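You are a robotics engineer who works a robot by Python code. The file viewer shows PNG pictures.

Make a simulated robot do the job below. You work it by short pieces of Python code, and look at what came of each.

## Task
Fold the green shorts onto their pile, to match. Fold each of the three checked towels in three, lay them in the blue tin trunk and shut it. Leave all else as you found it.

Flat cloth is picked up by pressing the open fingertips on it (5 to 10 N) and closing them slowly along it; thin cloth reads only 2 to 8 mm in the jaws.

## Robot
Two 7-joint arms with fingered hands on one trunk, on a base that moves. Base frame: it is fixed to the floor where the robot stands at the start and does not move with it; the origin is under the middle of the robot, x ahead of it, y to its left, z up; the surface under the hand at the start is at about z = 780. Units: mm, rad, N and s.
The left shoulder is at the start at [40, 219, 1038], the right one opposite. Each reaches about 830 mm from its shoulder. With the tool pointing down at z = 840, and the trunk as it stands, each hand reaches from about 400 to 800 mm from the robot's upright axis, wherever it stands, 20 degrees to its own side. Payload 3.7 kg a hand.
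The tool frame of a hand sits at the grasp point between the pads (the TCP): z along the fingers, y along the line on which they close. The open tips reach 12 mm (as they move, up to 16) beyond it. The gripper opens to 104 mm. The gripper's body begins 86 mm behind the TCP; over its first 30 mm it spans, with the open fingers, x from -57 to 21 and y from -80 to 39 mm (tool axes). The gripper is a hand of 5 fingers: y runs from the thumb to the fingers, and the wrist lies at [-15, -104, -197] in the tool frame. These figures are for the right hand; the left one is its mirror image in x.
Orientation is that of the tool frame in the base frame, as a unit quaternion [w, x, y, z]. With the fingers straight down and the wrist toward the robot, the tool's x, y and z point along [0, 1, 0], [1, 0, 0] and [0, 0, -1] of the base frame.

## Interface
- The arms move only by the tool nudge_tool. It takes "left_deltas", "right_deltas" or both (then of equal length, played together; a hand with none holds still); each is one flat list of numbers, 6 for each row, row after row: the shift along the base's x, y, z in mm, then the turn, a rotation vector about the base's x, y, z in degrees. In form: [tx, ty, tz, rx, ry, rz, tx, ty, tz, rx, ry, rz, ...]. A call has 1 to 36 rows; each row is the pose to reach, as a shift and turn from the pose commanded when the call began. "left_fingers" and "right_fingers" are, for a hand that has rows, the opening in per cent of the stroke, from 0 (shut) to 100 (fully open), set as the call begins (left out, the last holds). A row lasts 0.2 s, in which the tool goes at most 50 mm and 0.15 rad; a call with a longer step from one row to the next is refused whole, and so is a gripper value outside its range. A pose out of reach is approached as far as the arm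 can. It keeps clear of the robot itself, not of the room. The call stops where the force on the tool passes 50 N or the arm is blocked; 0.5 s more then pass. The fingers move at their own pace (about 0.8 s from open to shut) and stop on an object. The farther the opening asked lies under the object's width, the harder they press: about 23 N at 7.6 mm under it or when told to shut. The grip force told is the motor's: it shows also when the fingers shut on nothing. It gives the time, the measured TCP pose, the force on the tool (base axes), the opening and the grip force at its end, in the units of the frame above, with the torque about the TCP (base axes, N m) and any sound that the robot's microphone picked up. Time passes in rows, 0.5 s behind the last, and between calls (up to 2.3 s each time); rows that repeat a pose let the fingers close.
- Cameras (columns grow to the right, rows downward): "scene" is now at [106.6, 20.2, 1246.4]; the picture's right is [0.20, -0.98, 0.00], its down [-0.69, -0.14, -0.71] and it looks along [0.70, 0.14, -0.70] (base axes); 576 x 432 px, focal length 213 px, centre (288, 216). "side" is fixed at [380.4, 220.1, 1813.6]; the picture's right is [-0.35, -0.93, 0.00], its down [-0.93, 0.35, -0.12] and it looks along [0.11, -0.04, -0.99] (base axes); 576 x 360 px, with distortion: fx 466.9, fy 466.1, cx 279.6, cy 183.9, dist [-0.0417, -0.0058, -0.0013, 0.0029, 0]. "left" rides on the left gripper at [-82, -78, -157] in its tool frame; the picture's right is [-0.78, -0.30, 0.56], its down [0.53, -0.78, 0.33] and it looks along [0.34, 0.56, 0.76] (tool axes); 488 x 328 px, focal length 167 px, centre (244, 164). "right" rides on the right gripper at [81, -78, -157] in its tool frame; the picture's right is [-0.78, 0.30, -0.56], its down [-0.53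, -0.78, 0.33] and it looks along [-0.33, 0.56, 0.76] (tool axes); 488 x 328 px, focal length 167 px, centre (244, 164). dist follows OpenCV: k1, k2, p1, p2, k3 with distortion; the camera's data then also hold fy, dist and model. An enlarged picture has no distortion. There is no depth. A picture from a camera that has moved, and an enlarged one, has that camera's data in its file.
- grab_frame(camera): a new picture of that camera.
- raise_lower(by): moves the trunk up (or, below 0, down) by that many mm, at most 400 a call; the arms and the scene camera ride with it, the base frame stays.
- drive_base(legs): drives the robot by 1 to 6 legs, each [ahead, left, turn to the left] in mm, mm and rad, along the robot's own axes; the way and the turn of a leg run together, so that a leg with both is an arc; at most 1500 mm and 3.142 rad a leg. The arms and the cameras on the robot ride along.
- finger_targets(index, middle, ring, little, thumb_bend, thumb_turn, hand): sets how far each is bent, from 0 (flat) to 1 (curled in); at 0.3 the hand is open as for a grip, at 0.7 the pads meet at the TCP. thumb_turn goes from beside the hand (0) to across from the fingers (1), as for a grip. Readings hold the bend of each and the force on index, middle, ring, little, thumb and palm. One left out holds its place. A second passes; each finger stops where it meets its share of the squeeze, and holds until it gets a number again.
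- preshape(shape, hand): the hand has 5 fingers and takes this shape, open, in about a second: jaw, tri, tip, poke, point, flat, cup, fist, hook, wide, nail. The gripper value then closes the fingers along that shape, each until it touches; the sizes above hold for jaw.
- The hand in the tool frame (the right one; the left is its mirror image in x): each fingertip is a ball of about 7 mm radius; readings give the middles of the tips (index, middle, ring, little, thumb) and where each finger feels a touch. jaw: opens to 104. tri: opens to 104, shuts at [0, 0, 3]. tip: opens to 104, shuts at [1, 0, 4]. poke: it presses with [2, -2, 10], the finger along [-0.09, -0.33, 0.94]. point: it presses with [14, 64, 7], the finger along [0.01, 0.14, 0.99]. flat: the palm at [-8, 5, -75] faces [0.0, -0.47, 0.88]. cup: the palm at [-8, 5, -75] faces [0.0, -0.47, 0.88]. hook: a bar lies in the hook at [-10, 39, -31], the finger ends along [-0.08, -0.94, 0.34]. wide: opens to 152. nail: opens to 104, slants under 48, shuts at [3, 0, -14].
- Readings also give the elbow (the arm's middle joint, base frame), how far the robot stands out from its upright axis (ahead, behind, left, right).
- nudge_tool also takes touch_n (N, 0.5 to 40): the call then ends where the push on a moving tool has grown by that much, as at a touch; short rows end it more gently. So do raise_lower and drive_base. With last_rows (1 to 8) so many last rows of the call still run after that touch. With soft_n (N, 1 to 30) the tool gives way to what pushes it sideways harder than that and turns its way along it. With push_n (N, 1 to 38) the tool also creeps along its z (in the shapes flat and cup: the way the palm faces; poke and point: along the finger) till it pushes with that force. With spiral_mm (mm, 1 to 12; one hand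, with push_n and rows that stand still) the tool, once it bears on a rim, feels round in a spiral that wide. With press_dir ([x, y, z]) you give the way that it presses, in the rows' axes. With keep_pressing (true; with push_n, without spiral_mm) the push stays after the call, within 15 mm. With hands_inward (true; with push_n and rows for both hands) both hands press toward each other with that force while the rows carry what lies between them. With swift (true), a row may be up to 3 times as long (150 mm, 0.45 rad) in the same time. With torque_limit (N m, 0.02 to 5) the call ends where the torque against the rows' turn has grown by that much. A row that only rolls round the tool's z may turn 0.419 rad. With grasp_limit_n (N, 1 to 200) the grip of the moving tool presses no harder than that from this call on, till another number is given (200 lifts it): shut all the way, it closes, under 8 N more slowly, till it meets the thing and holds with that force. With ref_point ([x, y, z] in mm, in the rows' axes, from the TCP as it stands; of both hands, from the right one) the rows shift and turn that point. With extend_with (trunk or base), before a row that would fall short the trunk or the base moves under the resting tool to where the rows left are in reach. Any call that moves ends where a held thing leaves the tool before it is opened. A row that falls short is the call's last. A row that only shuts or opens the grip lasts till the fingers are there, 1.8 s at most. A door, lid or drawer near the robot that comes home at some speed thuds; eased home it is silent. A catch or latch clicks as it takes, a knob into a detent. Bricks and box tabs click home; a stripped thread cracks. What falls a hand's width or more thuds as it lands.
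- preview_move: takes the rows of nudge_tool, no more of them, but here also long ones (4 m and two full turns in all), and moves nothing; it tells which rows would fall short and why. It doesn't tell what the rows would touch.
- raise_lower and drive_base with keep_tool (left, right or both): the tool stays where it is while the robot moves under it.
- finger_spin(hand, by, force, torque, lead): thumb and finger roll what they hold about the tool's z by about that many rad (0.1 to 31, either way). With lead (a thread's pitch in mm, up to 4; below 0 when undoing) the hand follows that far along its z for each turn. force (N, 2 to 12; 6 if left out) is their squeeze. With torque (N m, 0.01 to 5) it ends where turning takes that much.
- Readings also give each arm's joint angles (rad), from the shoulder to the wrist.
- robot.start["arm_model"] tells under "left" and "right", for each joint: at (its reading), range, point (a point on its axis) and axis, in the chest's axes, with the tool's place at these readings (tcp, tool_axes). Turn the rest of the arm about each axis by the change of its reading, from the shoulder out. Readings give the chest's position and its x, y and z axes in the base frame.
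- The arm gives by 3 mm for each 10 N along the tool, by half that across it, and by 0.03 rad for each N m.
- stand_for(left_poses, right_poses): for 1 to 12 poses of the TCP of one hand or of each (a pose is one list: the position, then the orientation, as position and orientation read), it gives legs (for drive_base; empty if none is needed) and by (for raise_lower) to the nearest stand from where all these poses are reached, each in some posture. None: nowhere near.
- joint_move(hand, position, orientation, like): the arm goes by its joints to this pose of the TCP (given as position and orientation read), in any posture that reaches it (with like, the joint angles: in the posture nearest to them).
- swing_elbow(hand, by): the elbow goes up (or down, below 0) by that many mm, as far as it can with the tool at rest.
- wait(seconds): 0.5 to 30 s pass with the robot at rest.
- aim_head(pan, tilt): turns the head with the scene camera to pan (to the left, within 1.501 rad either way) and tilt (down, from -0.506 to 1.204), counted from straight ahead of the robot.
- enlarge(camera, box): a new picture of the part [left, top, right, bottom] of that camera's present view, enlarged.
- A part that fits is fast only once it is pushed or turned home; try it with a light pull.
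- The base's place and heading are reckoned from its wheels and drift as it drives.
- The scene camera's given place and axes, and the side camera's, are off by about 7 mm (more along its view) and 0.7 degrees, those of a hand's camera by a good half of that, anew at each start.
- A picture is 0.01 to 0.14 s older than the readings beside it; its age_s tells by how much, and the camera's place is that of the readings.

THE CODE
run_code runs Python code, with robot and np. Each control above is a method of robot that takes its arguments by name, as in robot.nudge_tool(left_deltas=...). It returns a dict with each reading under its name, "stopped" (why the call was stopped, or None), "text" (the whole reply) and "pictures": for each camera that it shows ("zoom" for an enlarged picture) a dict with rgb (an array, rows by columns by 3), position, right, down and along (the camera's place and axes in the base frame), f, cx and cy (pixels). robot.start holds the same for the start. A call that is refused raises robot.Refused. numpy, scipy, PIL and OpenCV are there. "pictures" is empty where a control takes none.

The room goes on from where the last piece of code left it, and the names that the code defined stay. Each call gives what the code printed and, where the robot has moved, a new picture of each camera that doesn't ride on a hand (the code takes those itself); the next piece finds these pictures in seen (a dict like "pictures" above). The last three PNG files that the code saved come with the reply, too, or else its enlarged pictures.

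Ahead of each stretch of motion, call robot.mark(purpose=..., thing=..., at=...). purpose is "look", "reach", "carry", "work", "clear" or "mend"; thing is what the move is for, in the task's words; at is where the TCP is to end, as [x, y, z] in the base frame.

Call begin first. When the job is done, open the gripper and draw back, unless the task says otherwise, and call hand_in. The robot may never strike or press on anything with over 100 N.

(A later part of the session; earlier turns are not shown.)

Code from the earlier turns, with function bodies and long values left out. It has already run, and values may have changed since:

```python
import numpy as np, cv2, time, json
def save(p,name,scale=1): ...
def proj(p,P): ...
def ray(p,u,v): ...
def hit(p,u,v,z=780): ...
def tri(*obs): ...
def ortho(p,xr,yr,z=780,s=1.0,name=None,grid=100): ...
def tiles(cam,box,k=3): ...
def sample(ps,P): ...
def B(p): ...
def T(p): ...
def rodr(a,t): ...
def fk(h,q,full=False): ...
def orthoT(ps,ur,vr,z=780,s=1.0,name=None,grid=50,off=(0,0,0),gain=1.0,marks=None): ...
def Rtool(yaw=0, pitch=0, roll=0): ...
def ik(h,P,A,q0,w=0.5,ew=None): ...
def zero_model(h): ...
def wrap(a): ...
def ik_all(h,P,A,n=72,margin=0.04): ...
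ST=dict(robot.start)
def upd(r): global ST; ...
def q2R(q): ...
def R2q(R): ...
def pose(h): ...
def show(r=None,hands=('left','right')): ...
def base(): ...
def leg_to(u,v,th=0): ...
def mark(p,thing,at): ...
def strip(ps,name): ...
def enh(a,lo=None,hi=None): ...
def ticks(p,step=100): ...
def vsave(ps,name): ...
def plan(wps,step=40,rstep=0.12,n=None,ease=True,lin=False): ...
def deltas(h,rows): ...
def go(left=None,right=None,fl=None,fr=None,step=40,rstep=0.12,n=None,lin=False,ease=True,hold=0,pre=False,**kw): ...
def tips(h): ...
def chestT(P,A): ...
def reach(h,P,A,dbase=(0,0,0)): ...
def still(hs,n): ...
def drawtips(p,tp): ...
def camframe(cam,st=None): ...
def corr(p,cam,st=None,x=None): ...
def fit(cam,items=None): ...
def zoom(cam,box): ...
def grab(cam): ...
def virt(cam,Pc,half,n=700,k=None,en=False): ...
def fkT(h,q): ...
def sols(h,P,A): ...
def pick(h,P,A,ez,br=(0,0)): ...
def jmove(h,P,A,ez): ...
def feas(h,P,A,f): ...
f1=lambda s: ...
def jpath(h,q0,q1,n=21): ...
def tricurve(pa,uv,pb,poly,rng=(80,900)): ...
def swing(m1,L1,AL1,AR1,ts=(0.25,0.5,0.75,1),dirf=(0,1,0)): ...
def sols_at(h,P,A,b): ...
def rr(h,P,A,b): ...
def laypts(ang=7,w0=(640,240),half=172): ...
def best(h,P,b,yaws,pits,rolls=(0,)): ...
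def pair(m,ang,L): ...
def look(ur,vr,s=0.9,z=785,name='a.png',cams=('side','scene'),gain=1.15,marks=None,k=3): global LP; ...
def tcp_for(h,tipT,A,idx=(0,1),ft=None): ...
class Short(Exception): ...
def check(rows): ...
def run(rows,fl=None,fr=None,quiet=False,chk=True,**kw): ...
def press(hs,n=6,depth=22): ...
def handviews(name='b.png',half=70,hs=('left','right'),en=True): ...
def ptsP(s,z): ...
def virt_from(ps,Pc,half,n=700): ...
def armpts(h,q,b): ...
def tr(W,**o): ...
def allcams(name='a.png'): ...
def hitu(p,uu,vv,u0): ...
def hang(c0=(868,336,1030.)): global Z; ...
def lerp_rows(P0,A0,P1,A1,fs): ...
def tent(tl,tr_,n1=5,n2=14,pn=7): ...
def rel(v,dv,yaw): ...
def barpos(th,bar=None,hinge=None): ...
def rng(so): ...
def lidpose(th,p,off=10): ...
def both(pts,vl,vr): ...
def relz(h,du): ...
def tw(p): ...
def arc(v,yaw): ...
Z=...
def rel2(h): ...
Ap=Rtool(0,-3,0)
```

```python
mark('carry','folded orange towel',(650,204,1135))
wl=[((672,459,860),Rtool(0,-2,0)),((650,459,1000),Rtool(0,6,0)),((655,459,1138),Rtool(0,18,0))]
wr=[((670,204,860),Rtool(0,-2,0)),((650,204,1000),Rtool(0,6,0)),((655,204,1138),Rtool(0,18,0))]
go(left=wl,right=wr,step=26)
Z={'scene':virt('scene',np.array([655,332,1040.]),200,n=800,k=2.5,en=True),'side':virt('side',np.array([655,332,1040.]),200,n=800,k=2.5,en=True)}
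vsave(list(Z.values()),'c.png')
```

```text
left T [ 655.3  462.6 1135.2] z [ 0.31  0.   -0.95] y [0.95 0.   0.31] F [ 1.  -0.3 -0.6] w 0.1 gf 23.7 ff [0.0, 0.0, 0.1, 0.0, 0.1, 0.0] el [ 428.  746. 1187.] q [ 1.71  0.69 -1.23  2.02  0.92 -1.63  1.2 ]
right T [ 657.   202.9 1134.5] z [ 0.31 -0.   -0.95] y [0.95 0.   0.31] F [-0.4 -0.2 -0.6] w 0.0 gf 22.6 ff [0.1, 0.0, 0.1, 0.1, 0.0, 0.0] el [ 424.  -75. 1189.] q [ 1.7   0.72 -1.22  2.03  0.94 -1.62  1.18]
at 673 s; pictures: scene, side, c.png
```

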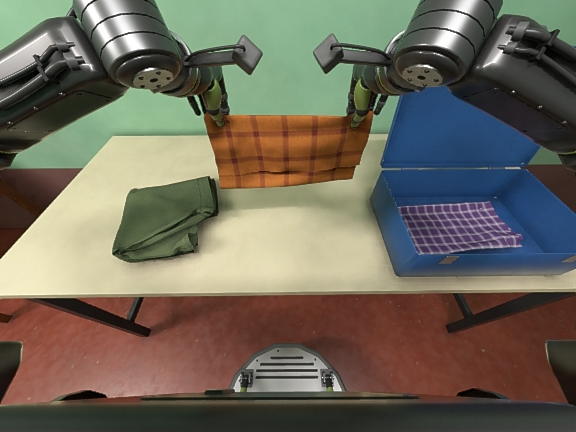

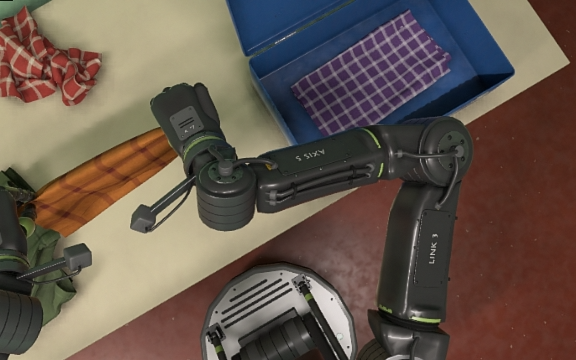

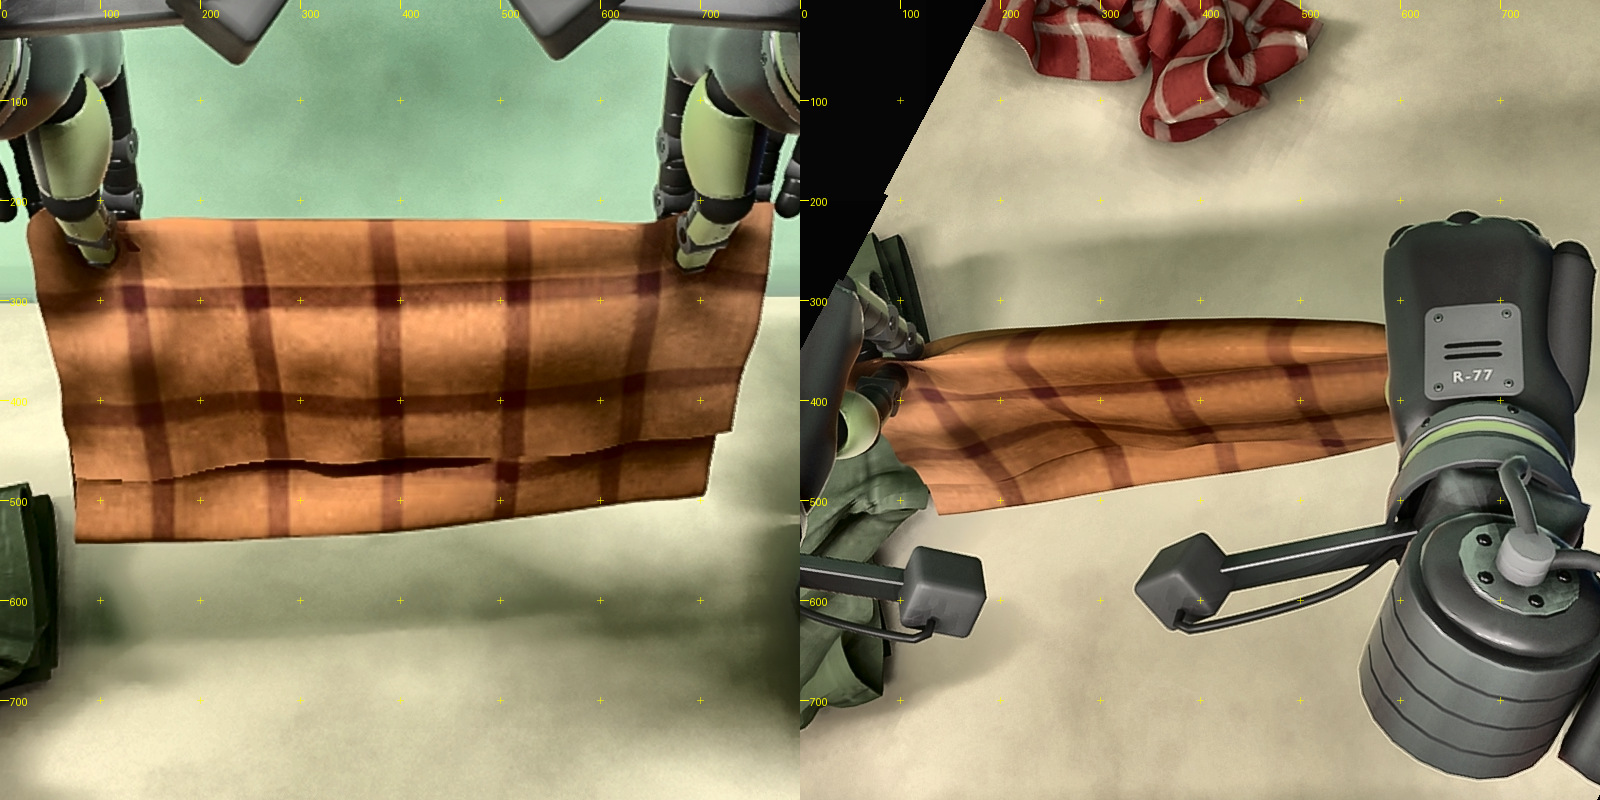

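```python
mark('carry','folded orange towel',(690,-314,818))
upd(robot.drive_base(legs=[leg_to(98,-180,0)]));print(base());show()
look((420,820),(-460,90),s=1.4,z=912,name='c.png',cams=('side','scene'),k=2)
look((450,790),(-430,60),s=1.7,z=790,name='b.png',cams=('scene',),k=3,gain=1.5)
```

```text
(array([  97.9, -183.3]), 0.002, 1145.7)
left T [ 619.6  -56.6 1133.2] z [ 0.31  0.   -0.95] y [0.95 0.01 0.31] F [ 0.  -1.5  0.1] w 0.1 gf 22.8 ff [0.0, 0.1, 0.1, 0.0, 0.1, 0.1] el [ 390.  225. 1186.] q [ 1.71  0.69 -1.23  2.02  0.92 -1.63  1.21]
right T [ 620.6 -314.3 1133. ] z [ 0.31  0.   -0.95] y [0.95 0.01 0.31] F [ 1.1 -0.1 -0.3] w 0.0 gf 23.2 ff [0.0, 0.0, 0.1, 0.0, 0.0, 0.1] el [ 387. -594. 1186.] q [ 1.7   0.72 -1.22  2.03  0.93 -1.62  1.18]
at 677 s; pictures: scene, side, c.png, b.png
```

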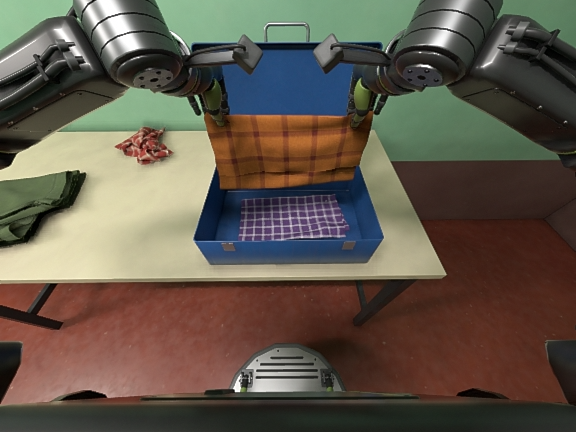

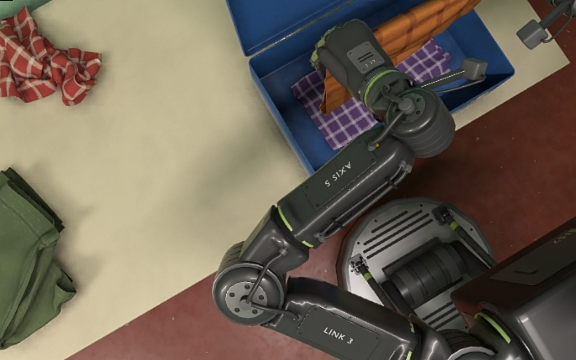

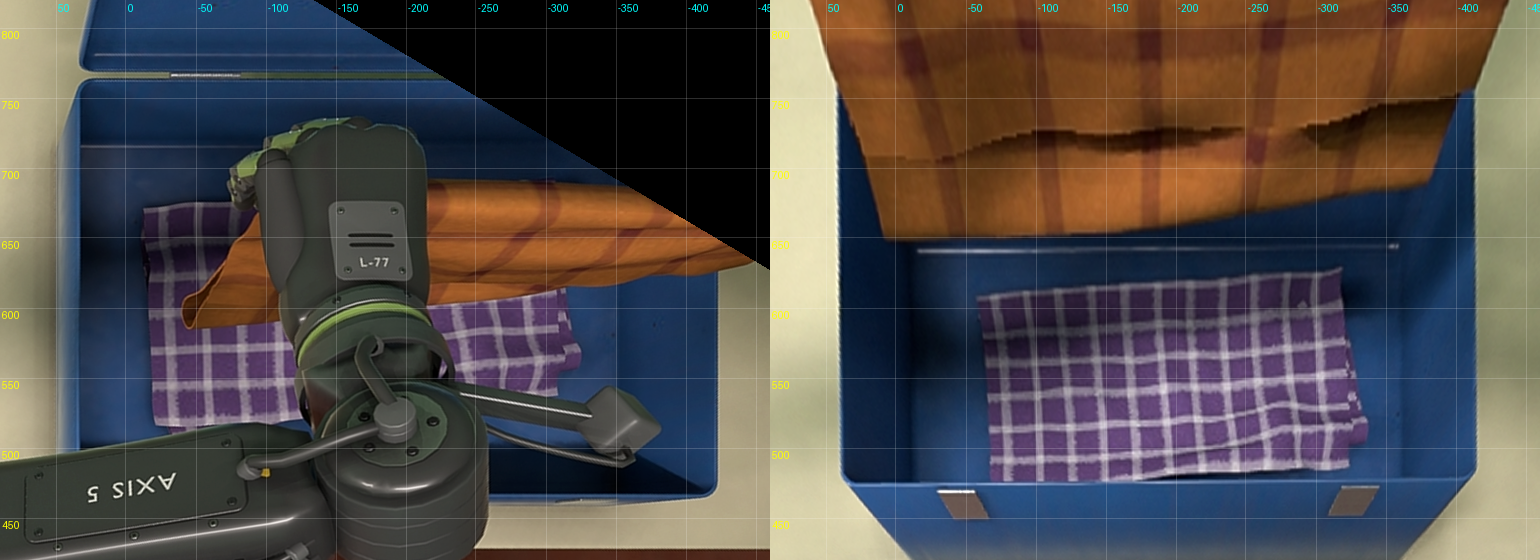

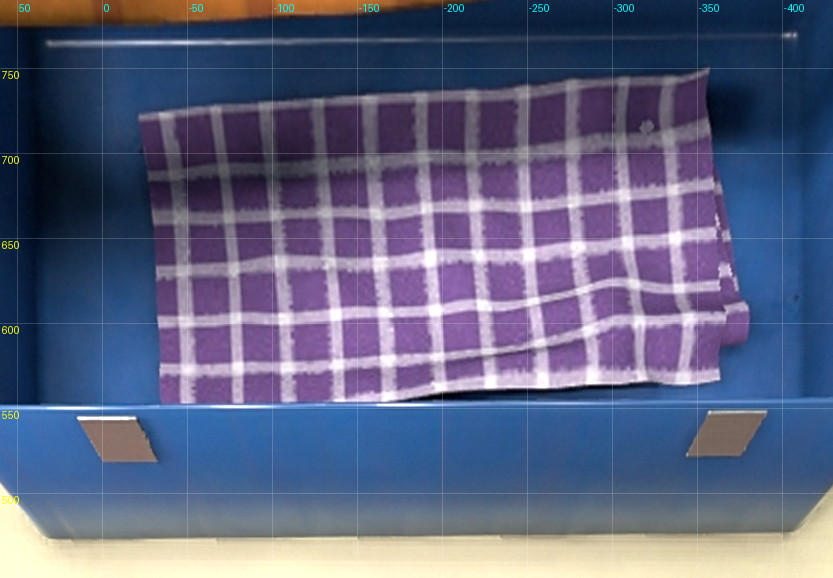

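```python
vl,vr=-62,-318
go(**both([(590,1105,10),(556,1040,2),(542,985,-3)],vl,vr),step=24,quiet=True,hold=2)
go(**both([(566,945,-2),(620,893,0),(675,846,2),(699,823,3)],vl,vr),step=24)
look((450,790),(-430,60),s=1.7,z=797,name='c.png',cams=('side','scene'),k=3,gain=1.5)
```

```text
left T [698.9 -61.  822.3] z [ 0.05  0.   -1.  ] y [ 1.   -0.    0.05] F [0.8 0.6 0.6] w 0.1 gf 23.2 ff [0.0, 0.0, 0.0, 0.1, 0.0, 0.1] el [ 404.  185. 1050.] q [ 1.22  0.54 -1.48  1.52  0.64 -1.12  1.16]
right T [ 701.1 -315.7  822.7] z [ 0.05  0.   -1.  ] y [1.   0.   0.05] F [-0.1 -0.3  1.2] w 0.0 gf 22.8 ff [0.0, 0.0, 0.0, 0.0, 0.0, 0.0] el [ 398. -557. 1053.] q [ 1.22  0.58 -1.47  1.53  0.64 -1.1   1.14]
at 683 s; pictures: scene, side, c.png
```

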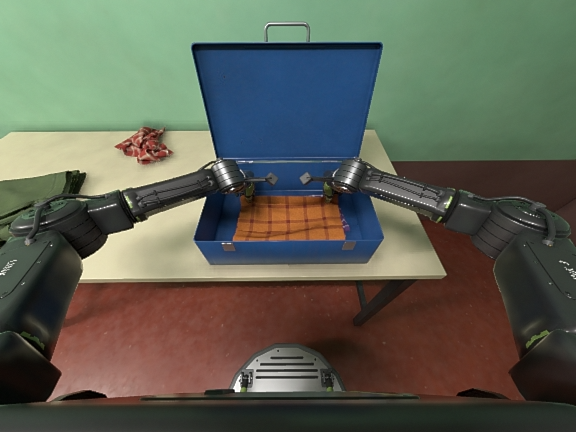

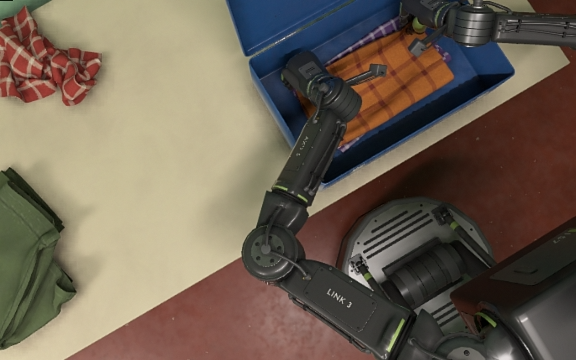

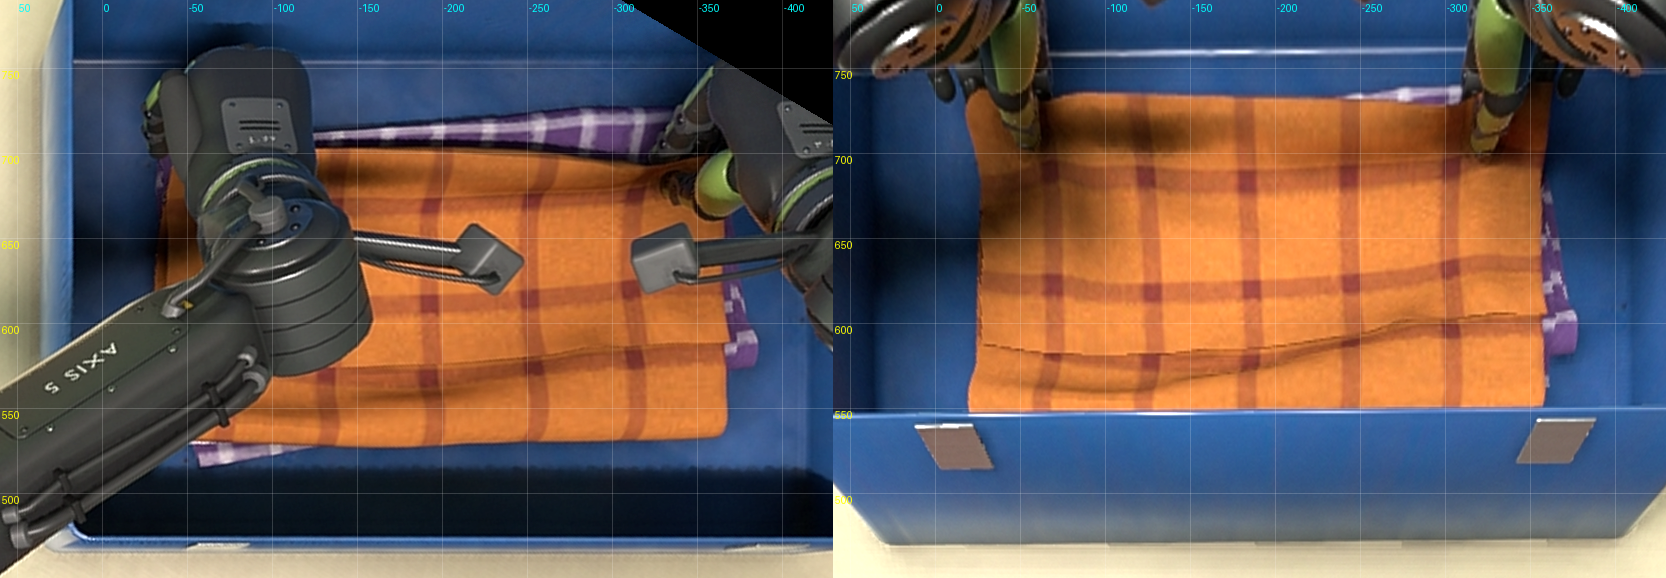

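```python
import inspect
mark('clear','orange checked towel',(690,-190,1000))
r=run({'left':relz('left',6),'right':relz('right',6)},fl=30,fr=30)
show()
look((450,790),(-430,60),s=1.7,z=797,cams=('left','right'))
```

```text
left T [ 666.   -62.5 1003.1] z [ 0.05  0.   -1.  ] y [1.   0.   0.05] F [-0.7  0.1 -0.3] w 31.7 gf 0.0 ff [0.0, 0.1, 0.1, 0.1, 0.0, 0.0] el [ 408.  205. 1139.] q [ 1.52  0.61 -1.35  1.75  0.94 -1.46  1.11]
right T [ 664.4 -316.3 1004.2] z [ 0.06 -0.   -1.  ] y [1.   0.   0.06] F [-0.4 -0.   0.3] w 30.4 gf 0.1 ff [0.0, 0.1, 0.1, 0.1, 0.0, 0.0] el [ 403. -580. 1135.] q [ 1.51  0.66 -1.33  1.78  0.94 -1.45  1.08]
left T [ 666.   -62.5 1003.1] z [ 0.05  0.   -1.  ] y [1.   0.   0.05] F [-0.7  0.1 -0.3] w 31.7 gf 0.0 ff [0.0, 0.1, 0.1, 0.1, 0.0, 0.0] el [ 408.  205. 1139.] q [ 1.52  0.61 -1.35  1.75  0.94 -1.46  1.11]
right T [ 664.4 -316.3 1004.2] z [ 0.06 -0.   -1.  ] y [1.   0.   0.06] F [-0.4 -0.   0.3] w 30.4 gf 0.1 ff [0.0, 0.1, 0.1, 0.1, 0.0, 0.0] el [ 403. -580. 1135.] q [ 1.51  0.66 -1.33  1.78  0.94 -1.45  1.08]
at 685 s; pictures: scene, side, a.png
```

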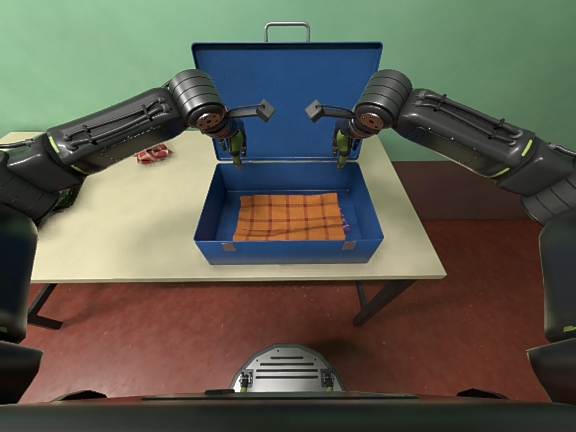

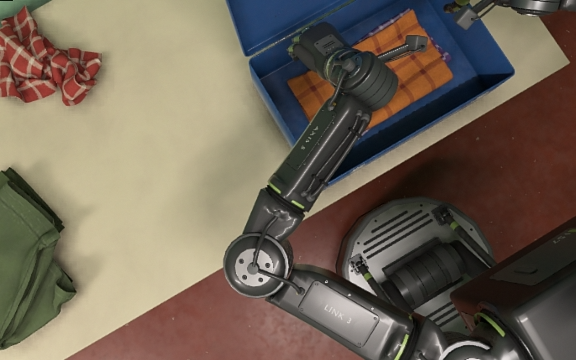

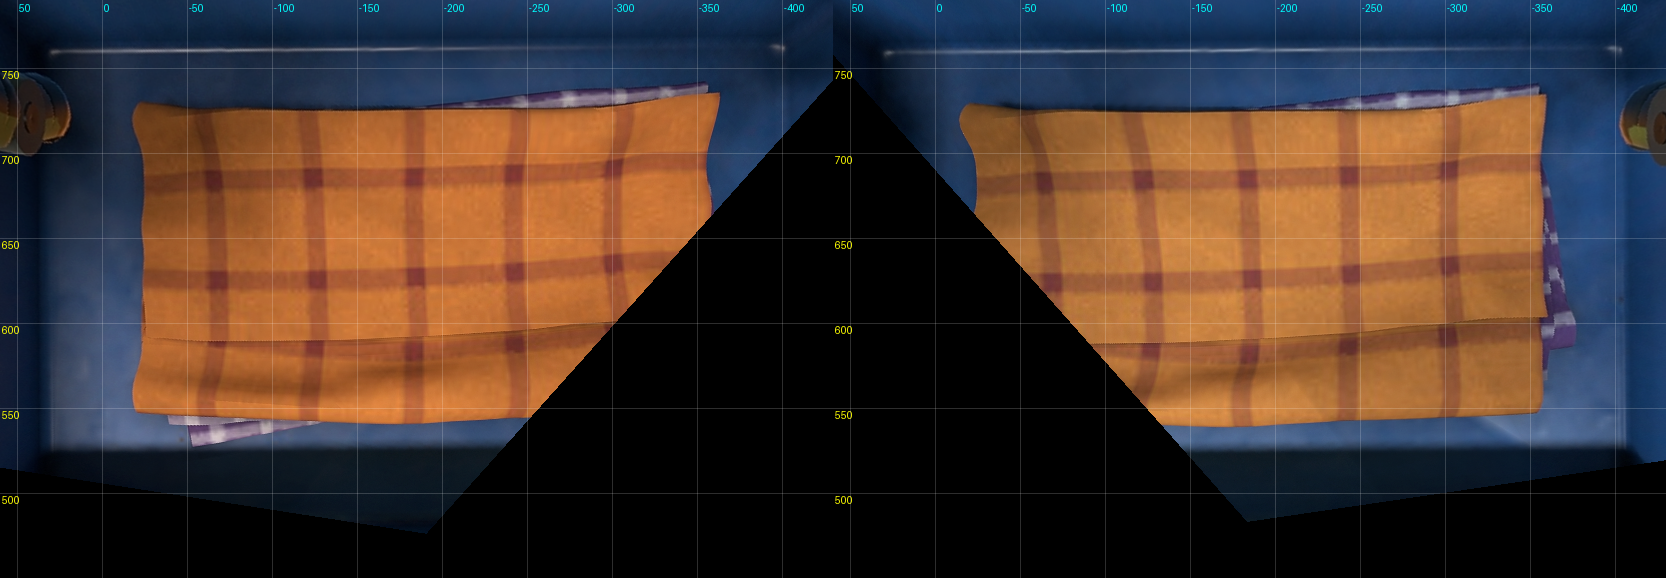

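```python
look((880,1240),(280,660),s=2.4,z=790,cams=('side',),k=6,name='a.png')
```

```text
at 685 s; pictures: a.png
```

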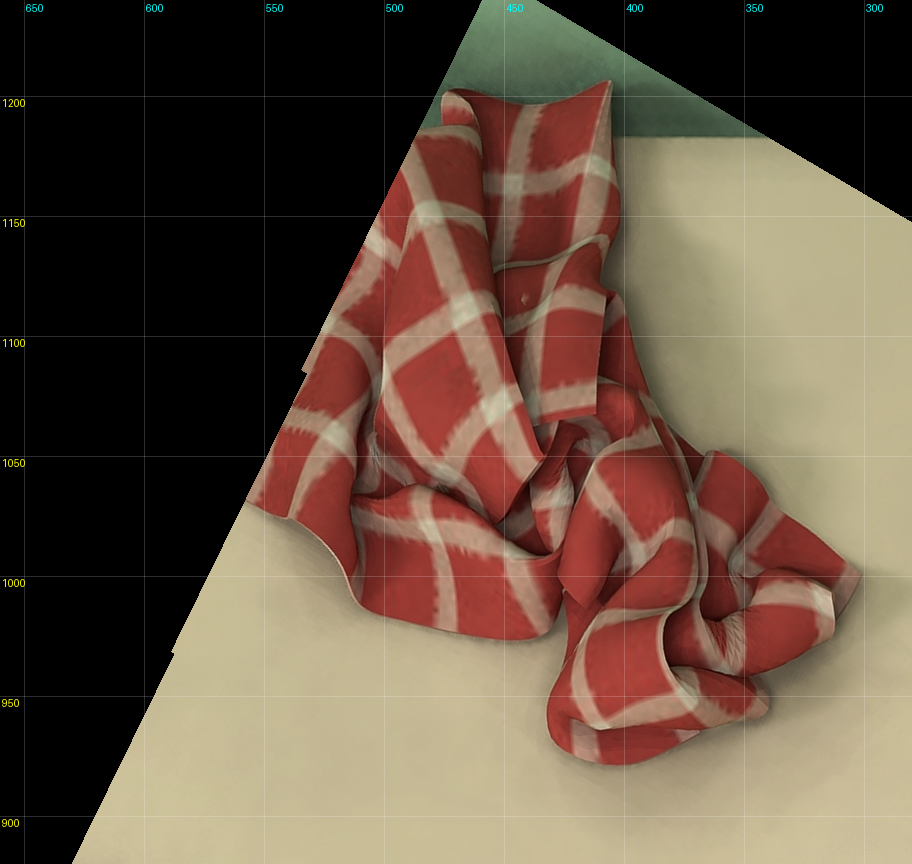

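```python
print({k:ST[k] for k in ST if 'trunk' in k or 'stands' in k or 'chest' in k})
import itertools
for cz in (1146,1040,980):
  for yaw,roll in [(0,0),(-30,20),(-30,-20),(30,20),(30,-20),(-45,35),(-45,-35),(45,35),(45,-35)]:
    A=Rtool(yaw,0,roll)
    best=None
    for u in range(1080,900,-10):
        if sols_at('left',(u,565,787),A,(262,380,0,cz)): best=u;break
    print(cz,yaw,roll,A[:,2].round(2),best)
```

```text
{'trunk travel left (down, up)': [-384.0, 87.0], 'stands out': [626.0, 353.0, 454.0, 470.0], 'chest position': [131.7, -162.5, 1146.6], 'chest axes': [[0.9851, 0.1719, -0.0027], [-0.1719, 0.9851, 0.0001], [0.0026, 0.0004, 1.0]]}
1146 0 0 [ 0.  0. -1.] 990
1146 -30 20 [ 0.17  0.3  -0.94] 1000
1146 -30 -20 [-0.17 -0.3  -0.94] 920
1146 30 20 [-0.17  0.3  -0.94] 930
1146 30 -20 [ 0.17 -0.3  -0.94] 1010
1146 -45 35 [ 0.41  0.41 -0.82] 1020
1146 -45 -35 [-0.41 -0.41 -0.82] None
1146 45 35 [-0.41  0.41 -0.82] None
1146 45 -35 [ 0.41 -0.41 -0.82] 1030
1040 0 0 [ 0.  0. -1.] 1010
1040 -30 20 [ 0.17  0.3  -0.94] 1020
1040 -30 -20 [-0.17 -0.3  -0.94] 950
1040 30 20 [-0.17  0.3  -0.94] 950
1040 30 -20 [ 0.17 -0.3  -0.94] 1030
1040 -45 35 [ 0.41  0.41 -0.82] 1050
1040 -45 -35 [-0.41 -0.41 -0.82] None
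1040 45 35 [-0.41  0.41 -0.82] None
1040 45 -35 [ 0.41 -0.41 -0.82] 1060
980 0 0 [ 0.  0. -1.] 1010
980 -30 20 [ 0.17  0.3  -0.94] 1020
980 -30 -20 [-0.17 -0.3  -0.94] 950
980 30 20 [-0.17  0.3  -0.94] 960
980 30 -20 [ 0.17 -0.3  -0.94] 1040
980 -45 35 [ 0.41  0.41 -0.82] 1050
980 -45 -35 [-0.41 -0.41 -0.82] None
980 45 35 [-0.41  0.41 -0.82] None
980 45 -35 [ 0.41 -0.41 -0.82] 1070
at 685 s; pictures: none, as the robot has not moved
```

```python
mark('reach','red checked towel',(825,456,1003))
b=base();print(b)
l=leg_to(260,335);print(l)
r=upd(robot.drive_base(legs=[[45,l[1],l[2]],[l[0]-45,0,0]]));print(r['stopped']);show();print(base())
look((880,1240),(280,660),s=2.2,z=790,cams=('side','scene'),k=6,name='a.png')
```

```text
(array([  97.9, -183.3]), 0.002, 1146.6)
[162.64969794166376, 518.1098506577661, -0.0020000000000000018]
None
left T [ 828.8  444.9 1004.5] z [ 0.05  0.   -1.  ] y [ 1.   -0.01  0.05] F [-0.2  0.4  0.7] w 31.7 gf 0.0 ff [0.0, 0.1, 0.1, 0.0, 0.0, 0.0] el [ 577.  716. 1141.] q [ 1.52  0.61 -1.35  1.76  0.94 -1.46  1.11]
right T [ 827.1  189.7 1003.9] z [ 0.05 -0.   -1.  ] y [ 1.   -0.01  0.05] F [-0.5  0.3  0.8] w 30.4 gf 0.1 ff [0.0, 0.0, 0.0, 0.0, 0.0, 0.1] el [ 558.  -69. 1136.] q [ 1.51  0.66 -1.33  1.78  0.94 -1.45  1.08]
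(array([261. , 333.8]), -0.008, 1145.9)
at 690 s; pictures: scene, side, a.png
```

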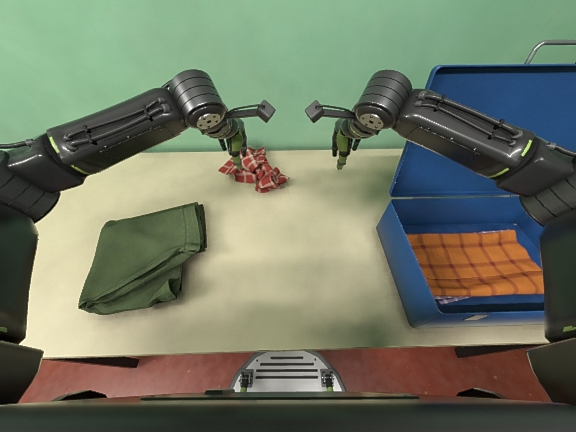

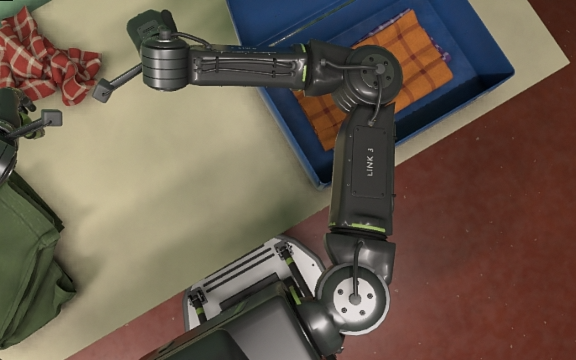

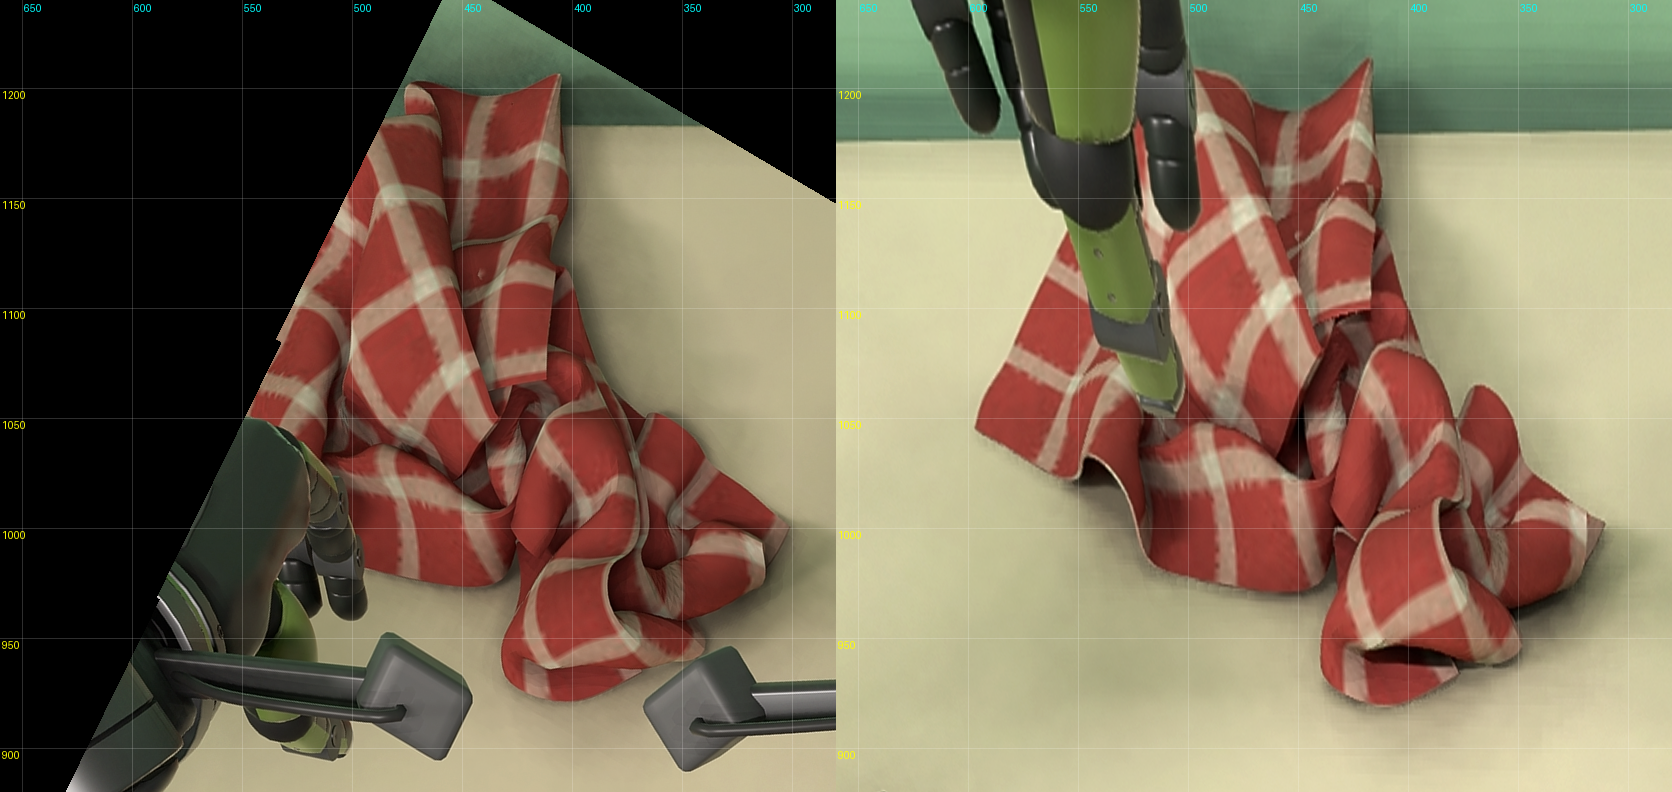

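```python
W={c:virt(c,np.array((985,400,800.)),130,n=880,k=4) for c in ['left','right']}
vsave(list(W.values()),'a.png')
W2={c:virt(c,np.array((985,400,800.)),130,n=880,k=6) for c in ['scene','side']}
vsave(list(W2.values()),'b.png')
```

```text
at 690 s; pictures: a.png, b.png
```

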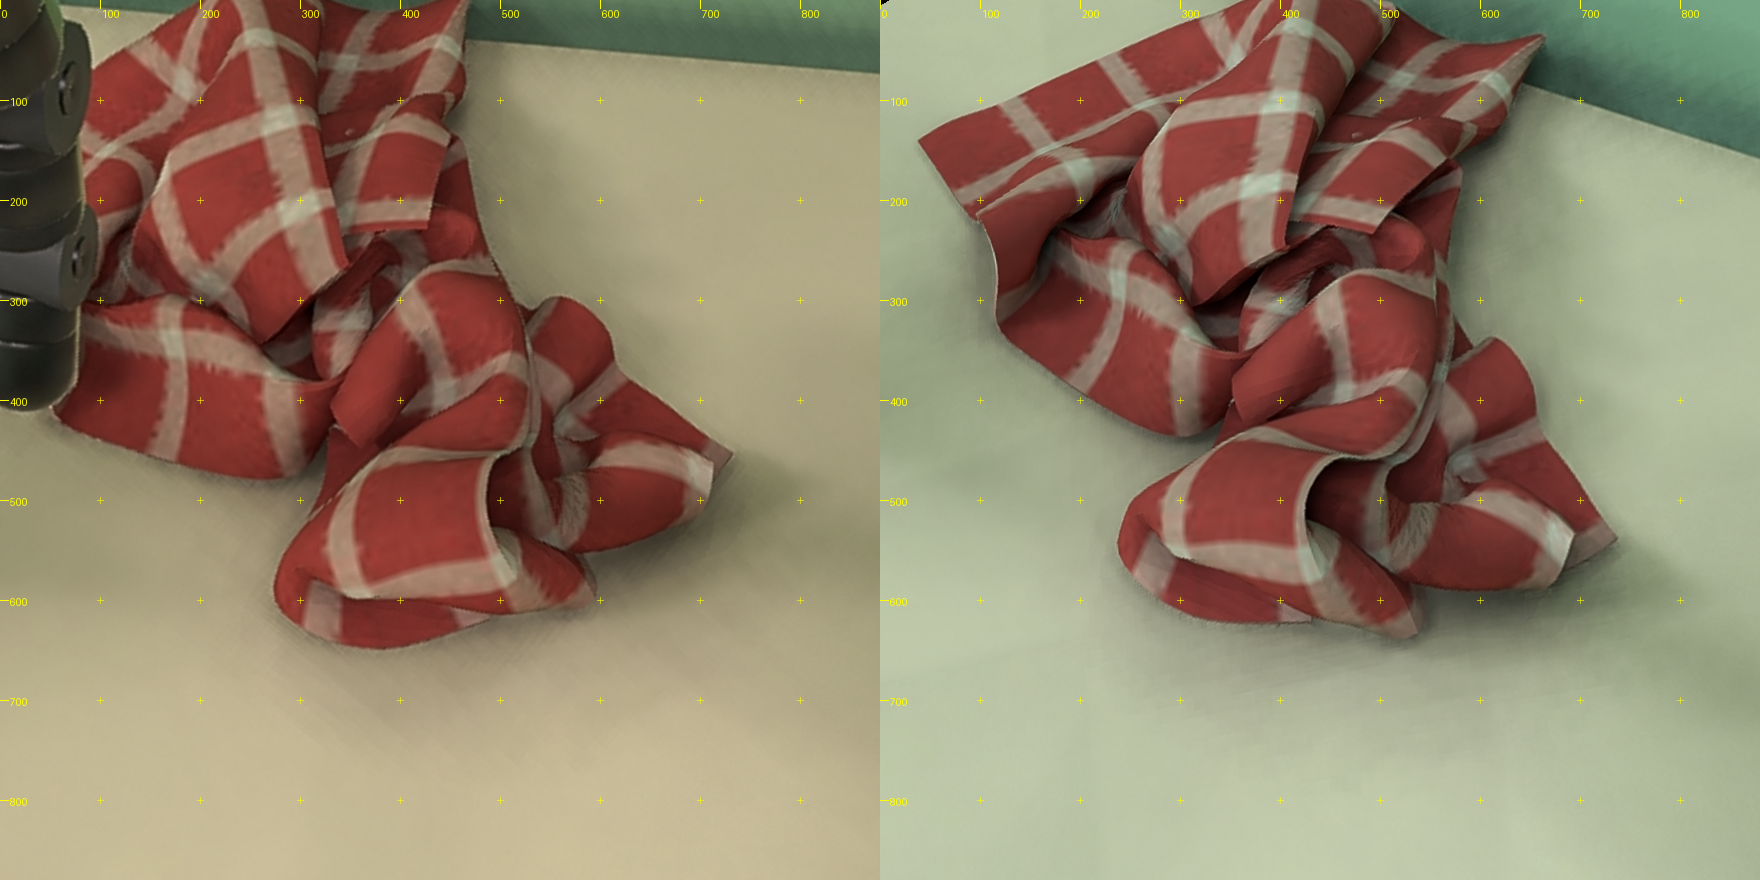

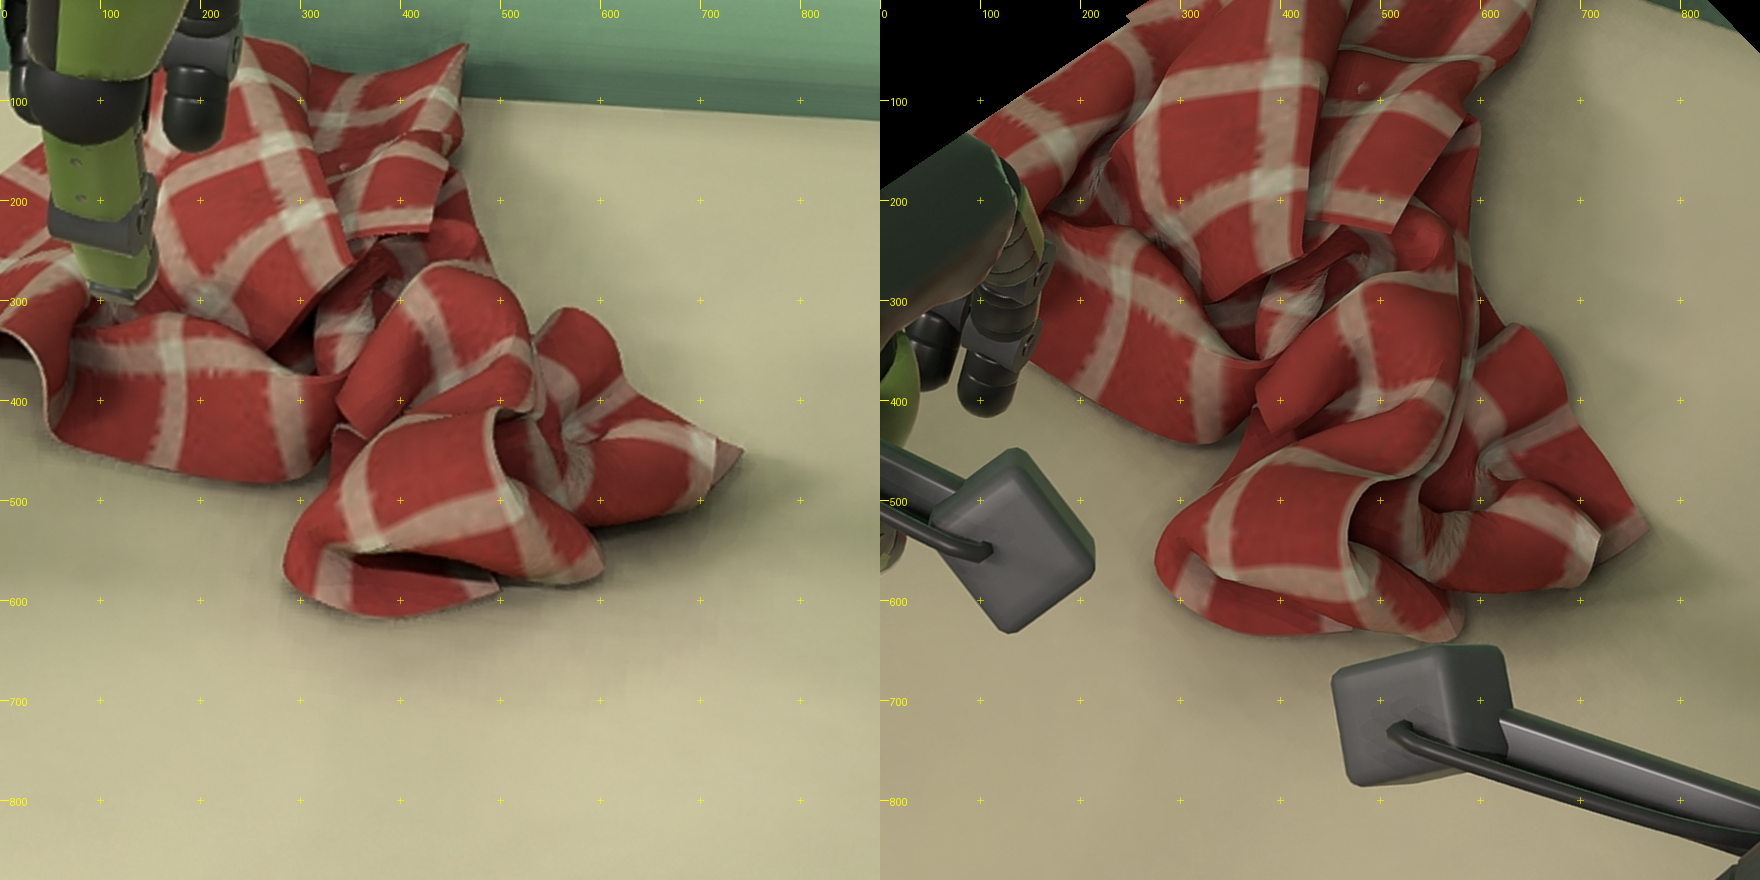

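```python
PA=pose('left')[0]
W.update(W2)
tr(W,left=(350,590),right=(300,548),scene=(370,538))
tr(W,left=(497,457),right=(450,458),scene=(500,410))
tr(W,left=(733,454),right=(737,539),scene=(743,450))
tr(W,left=(430,229),right=(495,233),scene=(431,231))
tr(W,left=(490,620),right=(432,621),scene=(498,590))
tr(W,left=(595,598),right=(538,630),scene=(603,570))
tr(W,left=(375,460),right=(365,438),scene=(385,432))
for yaw,p in ((0,0),(-10,5),(-15,8)):
    print(yaw,p,rng(sols_at('left',(955,405,790),Rtool(yaw,p,0),(261,334,0,1146))))
```

```text
[926. 414. 812.] [2.6, 1.5, 1.4] from hand 218.0
[954. 380. 840.] [0.6, 0.3, 0.7] from hand 216.0
[998. 311. 792.] [1.8, 0.9, 1.2] from hand 302.0
[1035.  409.  838.] [1.5, 0.9, 1.0] from hand 267.0
[935. 378. 788.] [1.5, 1.1, 0.7] from hand 251.0
[945. 349. 790.] [1.4, 0.7, 0.7] from hand 262.0
[964. 414. 819.] [1.6, 1.4, 1.1] from hand 231.0
0 0 (15, 982, 1115, np.float64(0.11))
-10 5 (16, 958, 1124, np.float64(0.2))
-15 8 (16, 948, 1126, np.float64(0.25))
at 690 s; pictures: none, as the robot has not moved
```

```python
a=[tr(W,left=l,right=r_,scene=s_) for l,r_,s_ in [((298,207),(385,190),(298,218)),((275,120),(403,105),(272,140)),((255,36),(420,22),(243,72))]]
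print([np.linalg.norm(a[i+1]-a[i]).round(1) for i in range(2)])
V={c:virt(c,np.array((1040,415,830.)),65,n=880,k=6) for c in ['left','right']}
vsave(list(V.values()),'a.png')
V2={c:virt(c,np.array((1040,415,830.)),65,n=880,k=6) for c in ['scene','side']}
vsave(list(V2.values()),'b.png');V.update(V2)
```

```text
[1042.  450.  833.] [1.1, 1.8, 1.7] from hand 273.0
[1077.  463.  835.] [2.1, 2.2, 2.7] from hand 301.0
[1121.  480.  831.] [2.2, 1.3, 2.3] from hand 341.0
[np.float64(38.2), np.float64(46.9)]
at 690 s; pictures: a.png, b.png
```

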